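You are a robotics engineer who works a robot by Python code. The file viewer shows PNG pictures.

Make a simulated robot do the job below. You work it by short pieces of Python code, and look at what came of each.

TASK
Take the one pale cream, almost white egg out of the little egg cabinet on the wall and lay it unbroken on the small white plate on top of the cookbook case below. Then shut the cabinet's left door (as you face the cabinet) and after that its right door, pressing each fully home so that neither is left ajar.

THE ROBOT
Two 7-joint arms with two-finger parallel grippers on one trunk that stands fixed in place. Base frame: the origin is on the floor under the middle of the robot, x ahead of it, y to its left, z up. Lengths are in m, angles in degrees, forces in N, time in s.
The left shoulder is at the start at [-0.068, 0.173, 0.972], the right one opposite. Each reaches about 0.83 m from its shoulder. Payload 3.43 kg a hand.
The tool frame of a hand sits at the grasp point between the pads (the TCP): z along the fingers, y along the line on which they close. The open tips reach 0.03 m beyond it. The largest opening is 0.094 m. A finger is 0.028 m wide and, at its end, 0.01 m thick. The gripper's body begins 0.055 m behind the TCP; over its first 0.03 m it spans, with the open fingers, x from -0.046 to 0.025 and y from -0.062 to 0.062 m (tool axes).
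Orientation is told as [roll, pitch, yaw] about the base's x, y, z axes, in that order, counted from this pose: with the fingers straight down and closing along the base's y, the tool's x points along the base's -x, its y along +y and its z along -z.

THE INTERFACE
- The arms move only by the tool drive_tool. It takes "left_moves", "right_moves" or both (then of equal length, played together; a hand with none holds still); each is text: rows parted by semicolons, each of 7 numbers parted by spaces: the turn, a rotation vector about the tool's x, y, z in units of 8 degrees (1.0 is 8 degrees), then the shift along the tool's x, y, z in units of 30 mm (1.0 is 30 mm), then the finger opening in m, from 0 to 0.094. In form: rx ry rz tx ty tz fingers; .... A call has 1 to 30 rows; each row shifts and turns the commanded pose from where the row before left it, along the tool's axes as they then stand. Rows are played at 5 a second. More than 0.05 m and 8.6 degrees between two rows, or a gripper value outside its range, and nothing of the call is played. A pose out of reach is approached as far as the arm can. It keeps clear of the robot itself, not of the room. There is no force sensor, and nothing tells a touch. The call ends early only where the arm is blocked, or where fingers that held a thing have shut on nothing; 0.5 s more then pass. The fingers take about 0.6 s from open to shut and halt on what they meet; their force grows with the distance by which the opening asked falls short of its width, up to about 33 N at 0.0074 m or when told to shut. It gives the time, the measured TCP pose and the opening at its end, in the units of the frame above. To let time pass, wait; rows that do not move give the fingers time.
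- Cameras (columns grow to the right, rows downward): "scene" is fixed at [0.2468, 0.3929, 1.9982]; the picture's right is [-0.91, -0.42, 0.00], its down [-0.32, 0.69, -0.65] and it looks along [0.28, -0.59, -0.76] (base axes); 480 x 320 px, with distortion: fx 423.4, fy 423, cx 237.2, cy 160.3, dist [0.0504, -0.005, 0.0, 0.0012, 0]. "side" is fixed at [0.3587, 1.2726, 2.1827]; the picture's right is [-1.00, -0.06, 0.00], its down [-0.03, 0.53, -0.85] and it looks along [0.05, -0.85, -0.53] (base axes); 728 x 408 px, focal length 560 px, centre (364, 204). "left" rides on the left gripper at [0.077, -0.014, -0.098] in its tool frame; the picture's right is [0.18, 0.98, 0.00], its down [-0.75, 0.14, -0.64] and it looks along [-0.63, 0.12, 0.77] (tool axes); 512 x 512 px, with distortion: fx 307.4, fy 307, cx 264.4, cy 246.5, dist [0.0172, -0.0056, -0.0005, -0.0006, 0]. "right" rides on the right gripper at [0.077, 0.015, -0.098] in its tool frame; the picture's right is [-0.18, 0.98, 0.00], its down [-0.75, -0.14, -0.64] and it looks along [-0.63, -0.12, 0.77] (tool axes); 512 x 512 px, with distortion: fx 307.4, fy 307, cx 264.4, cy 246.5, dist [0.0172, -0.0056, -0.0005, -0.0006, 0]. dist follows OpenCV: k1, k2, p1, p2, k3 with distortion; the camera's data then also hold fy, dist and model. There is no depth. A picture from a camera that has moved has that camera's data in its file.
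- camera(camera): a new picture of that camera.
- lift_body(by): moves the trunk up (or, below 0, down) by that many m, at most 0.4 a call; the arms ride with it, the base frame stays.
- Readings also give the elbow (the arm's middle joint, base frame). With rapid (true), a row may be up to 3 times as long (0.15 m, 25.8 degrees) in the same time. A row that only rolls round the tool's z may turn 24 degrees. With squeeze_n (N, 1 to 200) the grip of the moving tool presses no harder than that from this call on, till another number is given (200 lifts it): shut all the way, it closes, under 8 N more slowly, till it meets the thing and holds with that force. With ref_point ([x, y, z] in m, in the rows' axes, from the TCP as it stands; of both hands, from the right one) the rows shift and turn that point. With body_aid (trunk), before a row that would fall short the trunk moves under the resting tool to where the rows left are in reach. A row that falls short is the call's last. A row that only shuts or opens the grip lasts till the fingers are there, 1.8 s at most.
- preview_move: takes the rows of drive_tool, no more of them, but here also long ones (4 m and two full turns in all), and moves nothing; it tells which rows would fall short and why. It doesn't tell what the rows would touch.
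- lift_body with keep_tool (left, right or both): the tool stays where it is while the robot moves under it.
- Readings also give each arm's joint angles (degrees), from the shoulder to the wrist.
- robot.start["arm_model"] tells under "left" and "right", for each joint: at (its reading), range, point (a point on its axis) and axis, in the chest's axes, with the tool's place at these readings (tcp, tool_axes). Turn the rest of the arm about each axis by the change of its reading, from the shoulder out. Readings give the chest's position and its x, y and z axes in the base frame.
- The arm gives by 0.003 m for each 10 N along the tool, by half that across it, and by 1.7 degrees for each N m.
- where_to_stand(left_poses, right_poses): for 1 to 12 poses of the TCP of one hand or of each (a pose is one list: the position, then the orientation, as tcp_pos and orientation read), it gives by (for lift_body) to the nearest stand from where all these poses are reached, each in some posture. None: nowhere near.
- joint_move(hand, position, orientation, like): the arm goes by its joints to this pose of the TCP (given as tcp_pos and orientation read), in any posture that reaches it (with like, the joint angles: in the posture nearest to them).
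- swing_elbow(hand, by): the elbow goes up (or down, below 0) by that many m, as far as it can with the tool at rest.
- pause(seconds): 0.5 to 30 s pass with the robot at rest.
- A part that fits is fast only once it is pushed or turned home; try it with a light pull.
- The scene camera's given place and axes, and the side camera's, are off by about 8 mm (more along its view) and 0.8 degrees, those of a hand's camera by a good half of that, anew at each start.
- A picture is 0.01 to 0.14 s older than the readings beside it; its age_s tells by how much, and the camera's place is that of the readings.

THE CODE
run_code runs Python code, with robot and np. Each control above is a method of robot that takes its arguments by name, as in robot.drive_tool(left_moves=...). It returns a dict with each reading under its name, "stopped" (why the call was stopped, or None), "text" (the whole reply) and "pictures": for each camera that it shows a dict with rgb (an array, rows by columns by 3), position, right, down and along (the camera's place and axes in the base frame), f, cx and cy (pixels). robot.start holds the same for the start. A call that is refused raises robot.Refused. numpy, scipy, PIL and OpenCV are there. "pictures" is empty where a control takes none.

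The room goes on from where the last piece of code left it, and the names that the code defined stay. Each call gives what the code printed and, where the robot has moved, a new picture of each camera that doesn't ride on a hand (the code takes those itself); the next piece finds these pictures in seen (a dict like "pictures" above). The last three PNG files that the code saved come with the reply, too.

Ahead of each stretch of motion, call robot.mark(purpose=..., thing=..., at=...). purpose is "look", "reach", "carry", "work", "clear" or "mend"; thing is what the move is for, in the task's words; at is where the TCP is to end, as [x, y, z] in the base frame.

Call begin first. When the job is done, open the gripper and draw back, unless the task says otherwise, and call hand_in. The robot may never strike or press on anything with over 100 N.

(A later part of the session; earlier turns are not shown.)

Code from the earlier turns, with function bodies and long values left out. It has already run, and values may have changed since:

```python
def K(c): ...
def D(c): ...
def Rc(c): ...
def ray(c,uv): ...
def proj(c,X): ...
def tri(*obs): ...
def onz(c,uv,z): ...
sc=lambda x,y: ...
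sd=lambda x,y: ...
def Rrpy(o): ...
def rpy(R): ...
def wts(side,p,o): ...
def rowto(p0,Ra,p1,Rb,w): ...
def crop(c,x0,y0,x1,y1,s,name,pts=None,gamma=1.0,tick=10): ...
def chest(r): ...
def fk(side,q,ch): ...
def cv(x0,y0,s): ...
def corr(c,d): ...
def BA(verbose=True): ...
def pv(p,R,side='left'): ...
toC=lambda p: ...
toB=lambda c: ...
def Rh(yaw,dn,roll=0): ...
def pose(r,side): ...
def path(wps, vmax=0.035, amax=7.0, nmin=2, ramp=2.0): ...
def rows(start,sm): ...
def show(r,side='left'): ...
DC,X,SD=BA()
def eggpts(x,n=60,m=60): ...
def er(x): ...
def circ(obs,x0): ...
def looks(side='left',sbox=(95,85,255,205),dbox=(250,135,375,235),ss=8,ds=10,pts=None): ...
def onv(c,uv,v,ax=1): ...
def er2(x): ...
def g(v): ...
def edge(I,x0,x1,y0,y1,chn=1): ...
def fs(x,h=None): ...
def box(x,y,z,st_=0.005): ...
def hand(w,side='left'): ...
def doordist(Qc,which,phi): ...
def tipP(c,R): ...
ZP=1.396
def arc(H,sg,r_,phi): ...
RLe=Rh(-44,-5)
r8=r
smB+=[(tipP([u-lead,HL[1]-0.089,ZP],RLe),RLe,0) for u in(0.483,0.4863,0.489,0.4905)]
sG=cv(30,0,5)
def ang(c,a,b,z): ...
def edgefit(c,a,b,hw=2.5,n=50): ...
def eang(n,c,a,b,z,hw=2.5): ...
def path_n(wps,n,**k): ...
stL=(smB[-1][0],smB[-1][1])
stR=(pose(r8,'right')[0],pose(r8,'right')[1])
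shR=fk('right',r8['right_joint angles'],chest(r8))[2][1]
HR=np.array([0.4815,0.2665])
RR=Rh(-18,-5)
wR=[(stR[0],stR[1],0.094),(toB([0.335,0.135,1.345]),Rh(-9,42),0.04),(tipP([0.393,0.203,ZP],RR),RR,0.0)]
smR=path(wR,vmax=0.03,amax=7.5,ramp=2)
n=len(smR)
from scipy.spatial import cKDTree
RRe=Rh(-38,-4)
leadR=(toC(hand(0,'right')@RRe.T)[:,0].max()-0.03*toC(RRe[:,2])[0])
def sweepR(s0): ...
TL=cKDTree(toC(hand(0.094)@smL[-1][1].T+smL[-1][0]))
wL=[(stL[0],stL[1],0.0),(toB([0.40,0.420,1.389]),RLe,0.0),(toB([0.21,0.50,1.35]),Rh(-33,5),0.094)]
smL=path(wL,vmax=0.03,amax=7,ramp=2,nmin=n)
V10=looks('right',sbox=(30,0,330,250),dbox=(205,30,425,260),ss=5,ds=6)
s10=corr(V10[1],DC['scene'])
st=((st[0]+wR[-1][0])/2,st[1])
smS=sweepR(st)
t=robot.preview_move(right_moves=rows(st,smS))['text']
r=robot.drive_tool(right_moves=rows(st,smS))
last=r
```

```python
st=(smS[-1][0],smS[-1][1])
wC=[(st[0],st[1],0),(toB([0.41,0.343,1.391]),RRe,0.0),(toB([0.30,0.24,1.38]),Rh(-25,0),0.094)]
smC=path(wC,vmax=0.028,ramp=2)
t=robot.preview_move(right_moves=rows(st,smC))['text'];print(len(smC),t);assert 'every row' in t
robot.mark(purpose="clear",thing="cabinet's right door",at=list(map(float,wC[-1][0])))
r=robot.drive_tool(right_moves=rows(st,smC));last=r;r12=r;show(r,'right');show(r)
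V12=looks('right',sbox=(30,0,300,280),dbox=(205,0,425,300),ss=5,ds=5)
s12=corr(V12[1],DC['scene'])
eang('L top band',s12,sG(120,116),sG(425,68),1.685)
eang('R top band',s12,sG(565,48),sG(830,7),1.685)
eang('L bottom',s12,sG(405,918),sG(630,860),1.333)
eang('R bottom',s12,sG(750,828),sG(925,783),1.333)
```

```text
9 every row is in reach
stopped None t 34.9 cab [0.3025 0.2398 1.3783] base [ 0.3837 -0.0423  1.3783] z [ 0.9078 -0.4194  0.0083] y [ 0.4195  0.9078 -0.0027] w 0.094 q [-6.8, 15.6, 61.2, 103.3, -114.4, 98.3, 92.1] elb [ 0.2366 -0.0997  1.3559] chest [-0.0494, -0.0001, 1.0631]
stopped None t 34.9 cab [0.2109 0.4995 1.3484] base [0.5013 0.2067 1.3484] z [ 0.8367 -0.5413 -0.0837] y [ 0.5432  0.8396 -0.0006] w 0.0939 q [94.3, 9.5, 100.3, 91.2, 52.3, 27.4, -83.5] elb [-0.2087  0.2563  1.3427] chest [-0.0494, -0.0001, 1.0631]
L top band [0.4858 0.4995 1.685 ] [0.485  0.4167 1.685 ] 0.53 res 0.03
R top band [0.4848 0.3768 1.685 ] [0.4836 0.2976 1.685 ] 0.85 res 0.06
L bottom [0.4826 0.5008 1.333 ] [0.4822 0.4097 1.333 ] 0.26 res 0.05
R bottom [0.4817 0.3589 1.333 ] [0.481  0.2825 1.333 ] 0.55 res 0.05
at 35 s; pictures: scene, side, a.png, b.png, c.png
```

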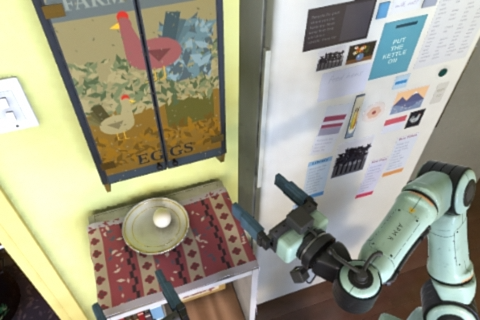

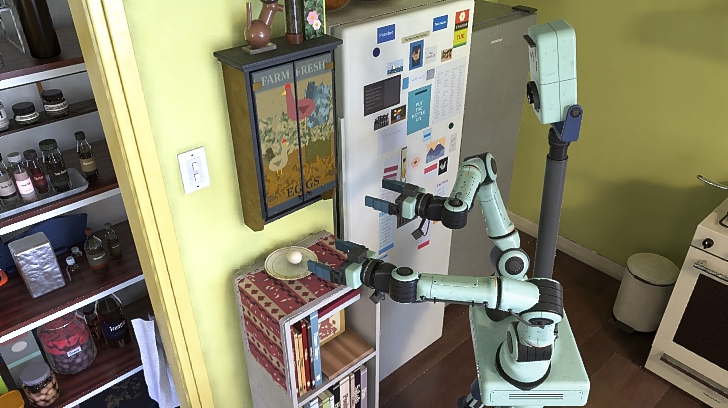

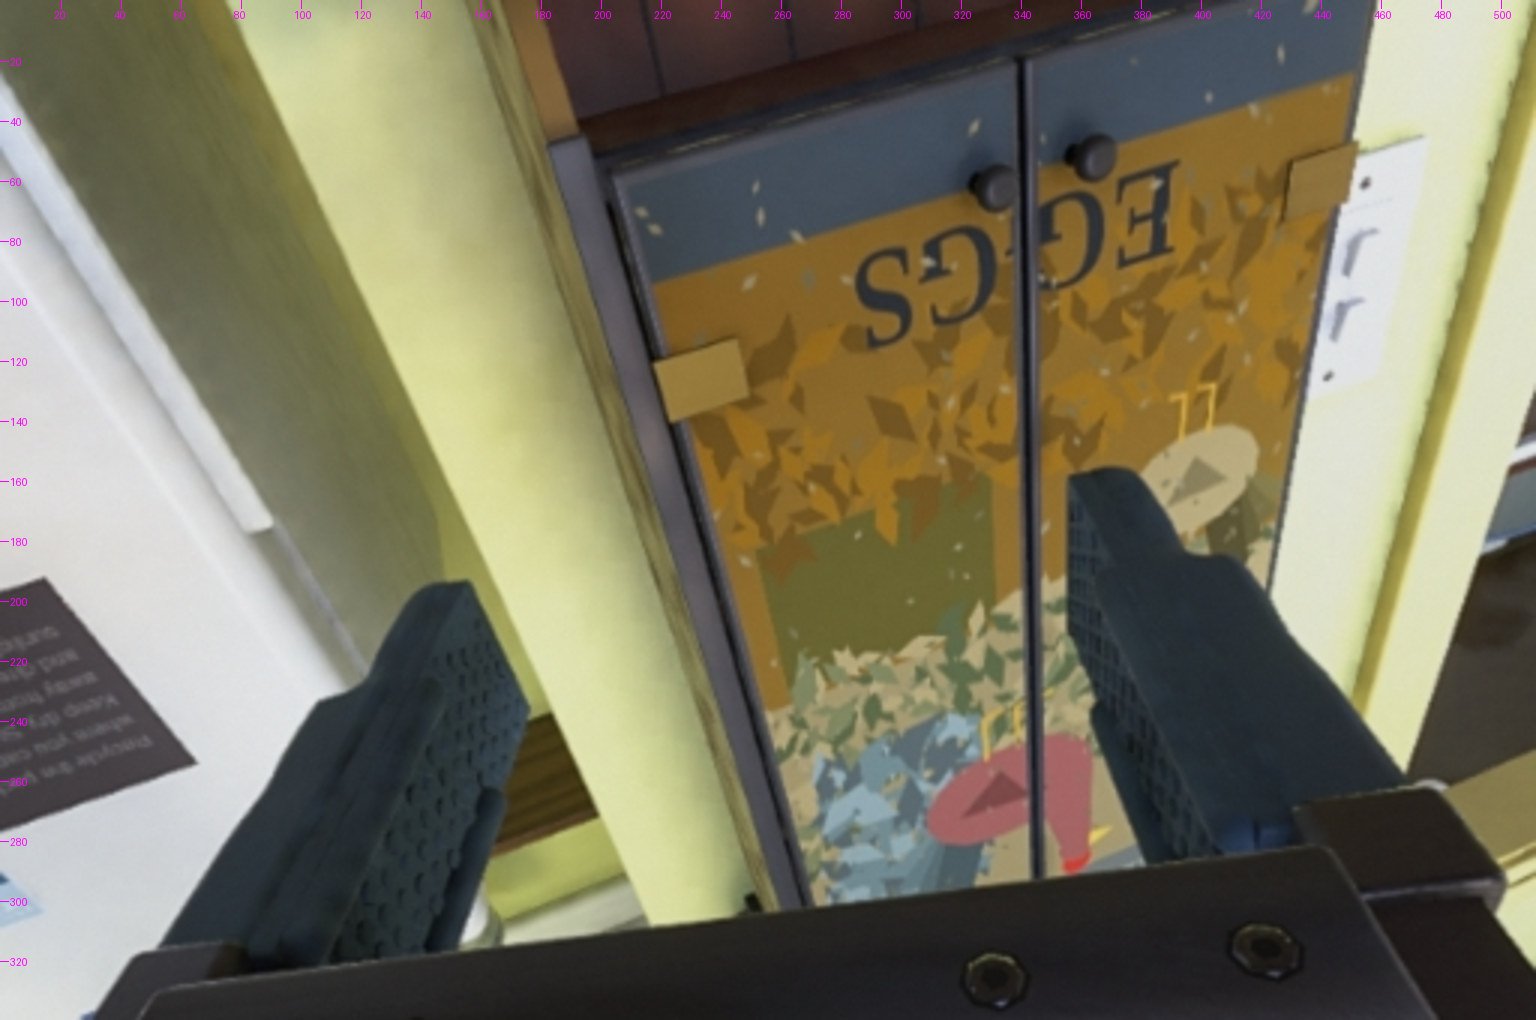

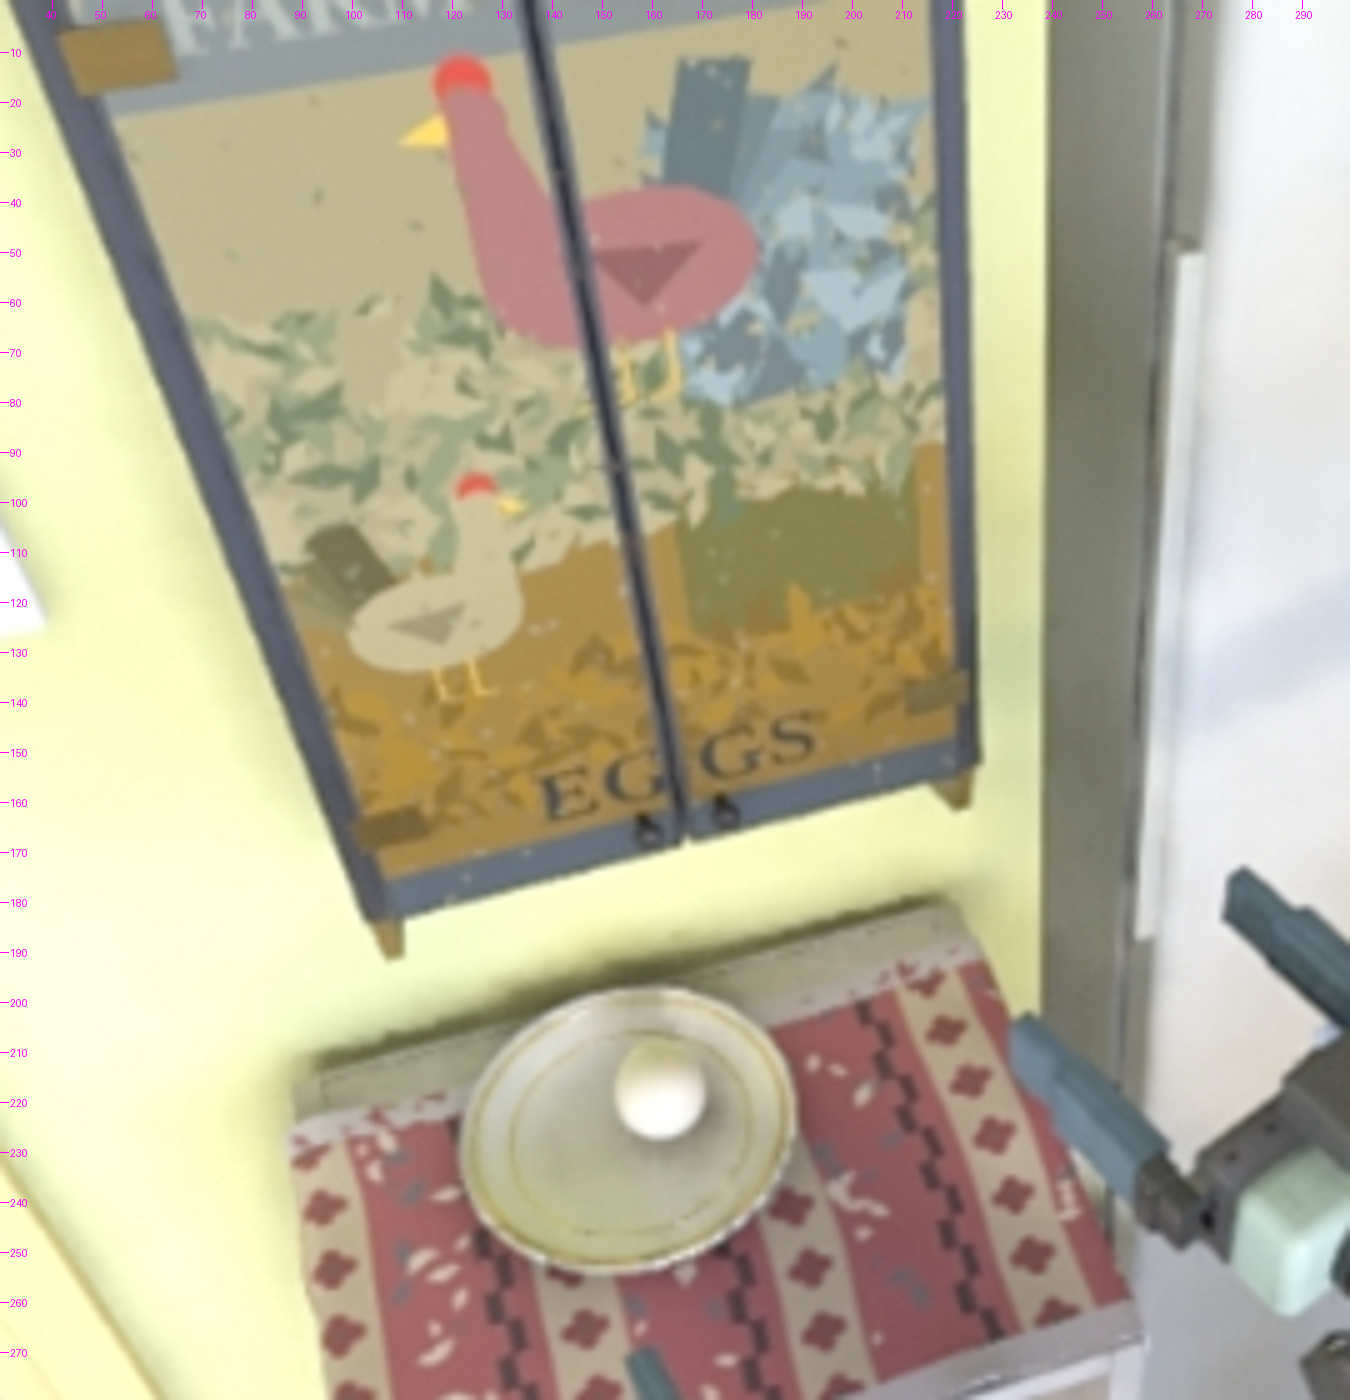

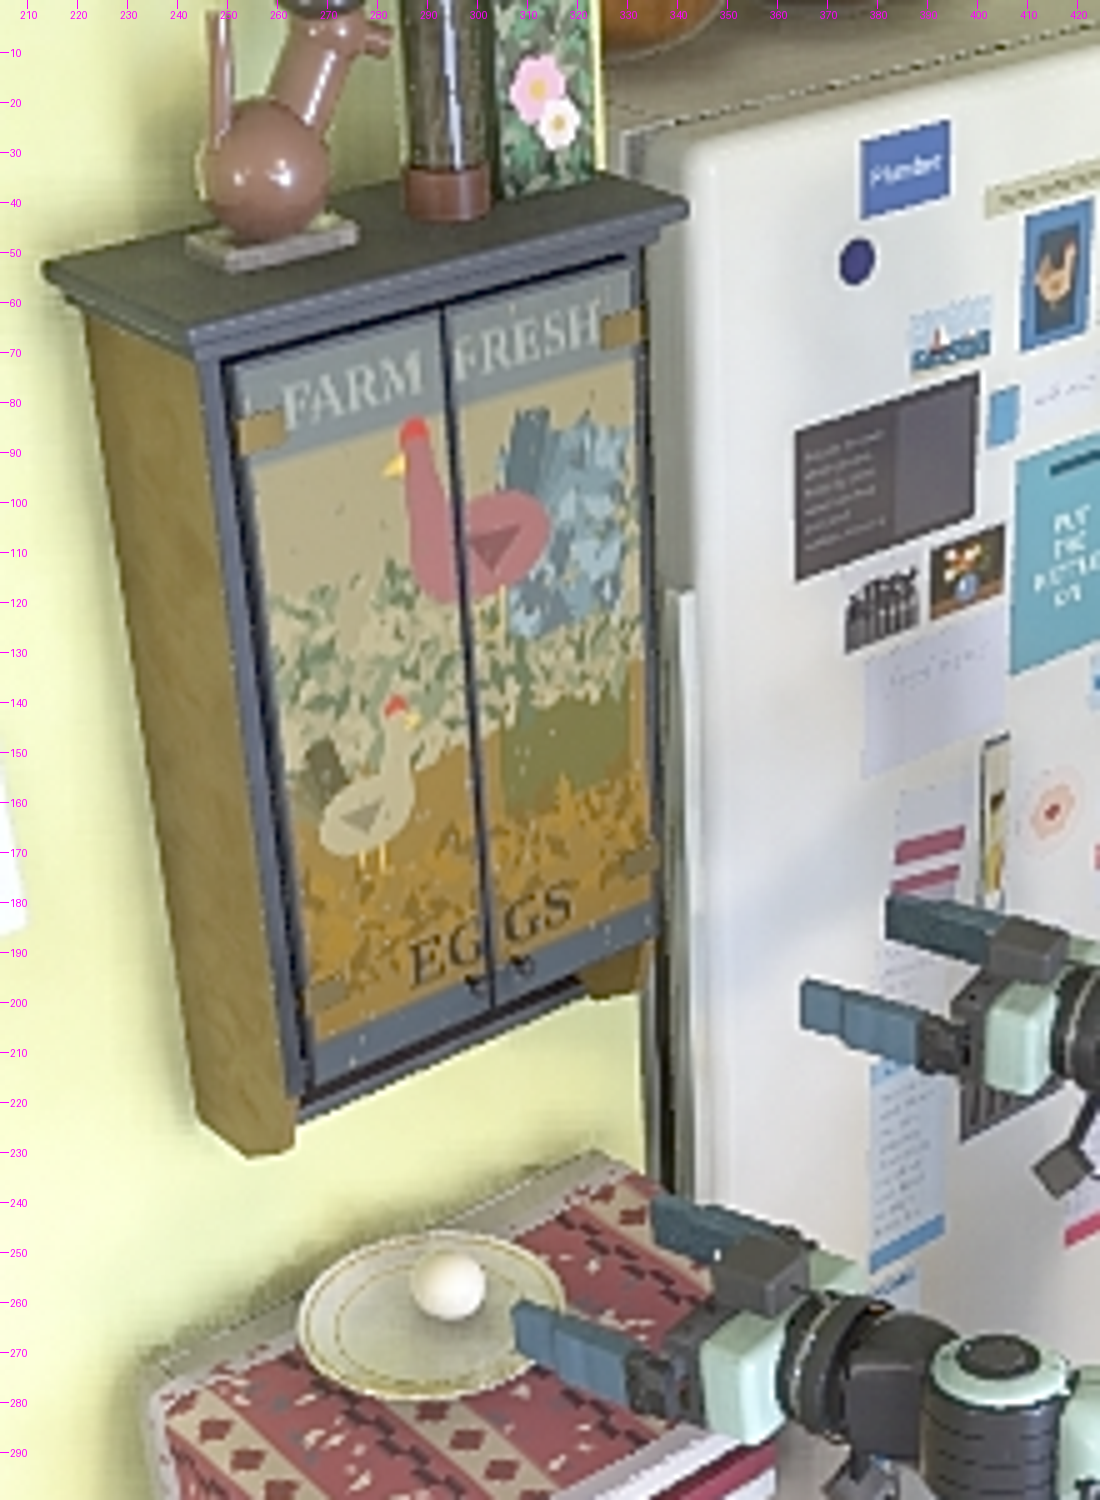

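Request:
hand_in()

```text
Handed in.
```

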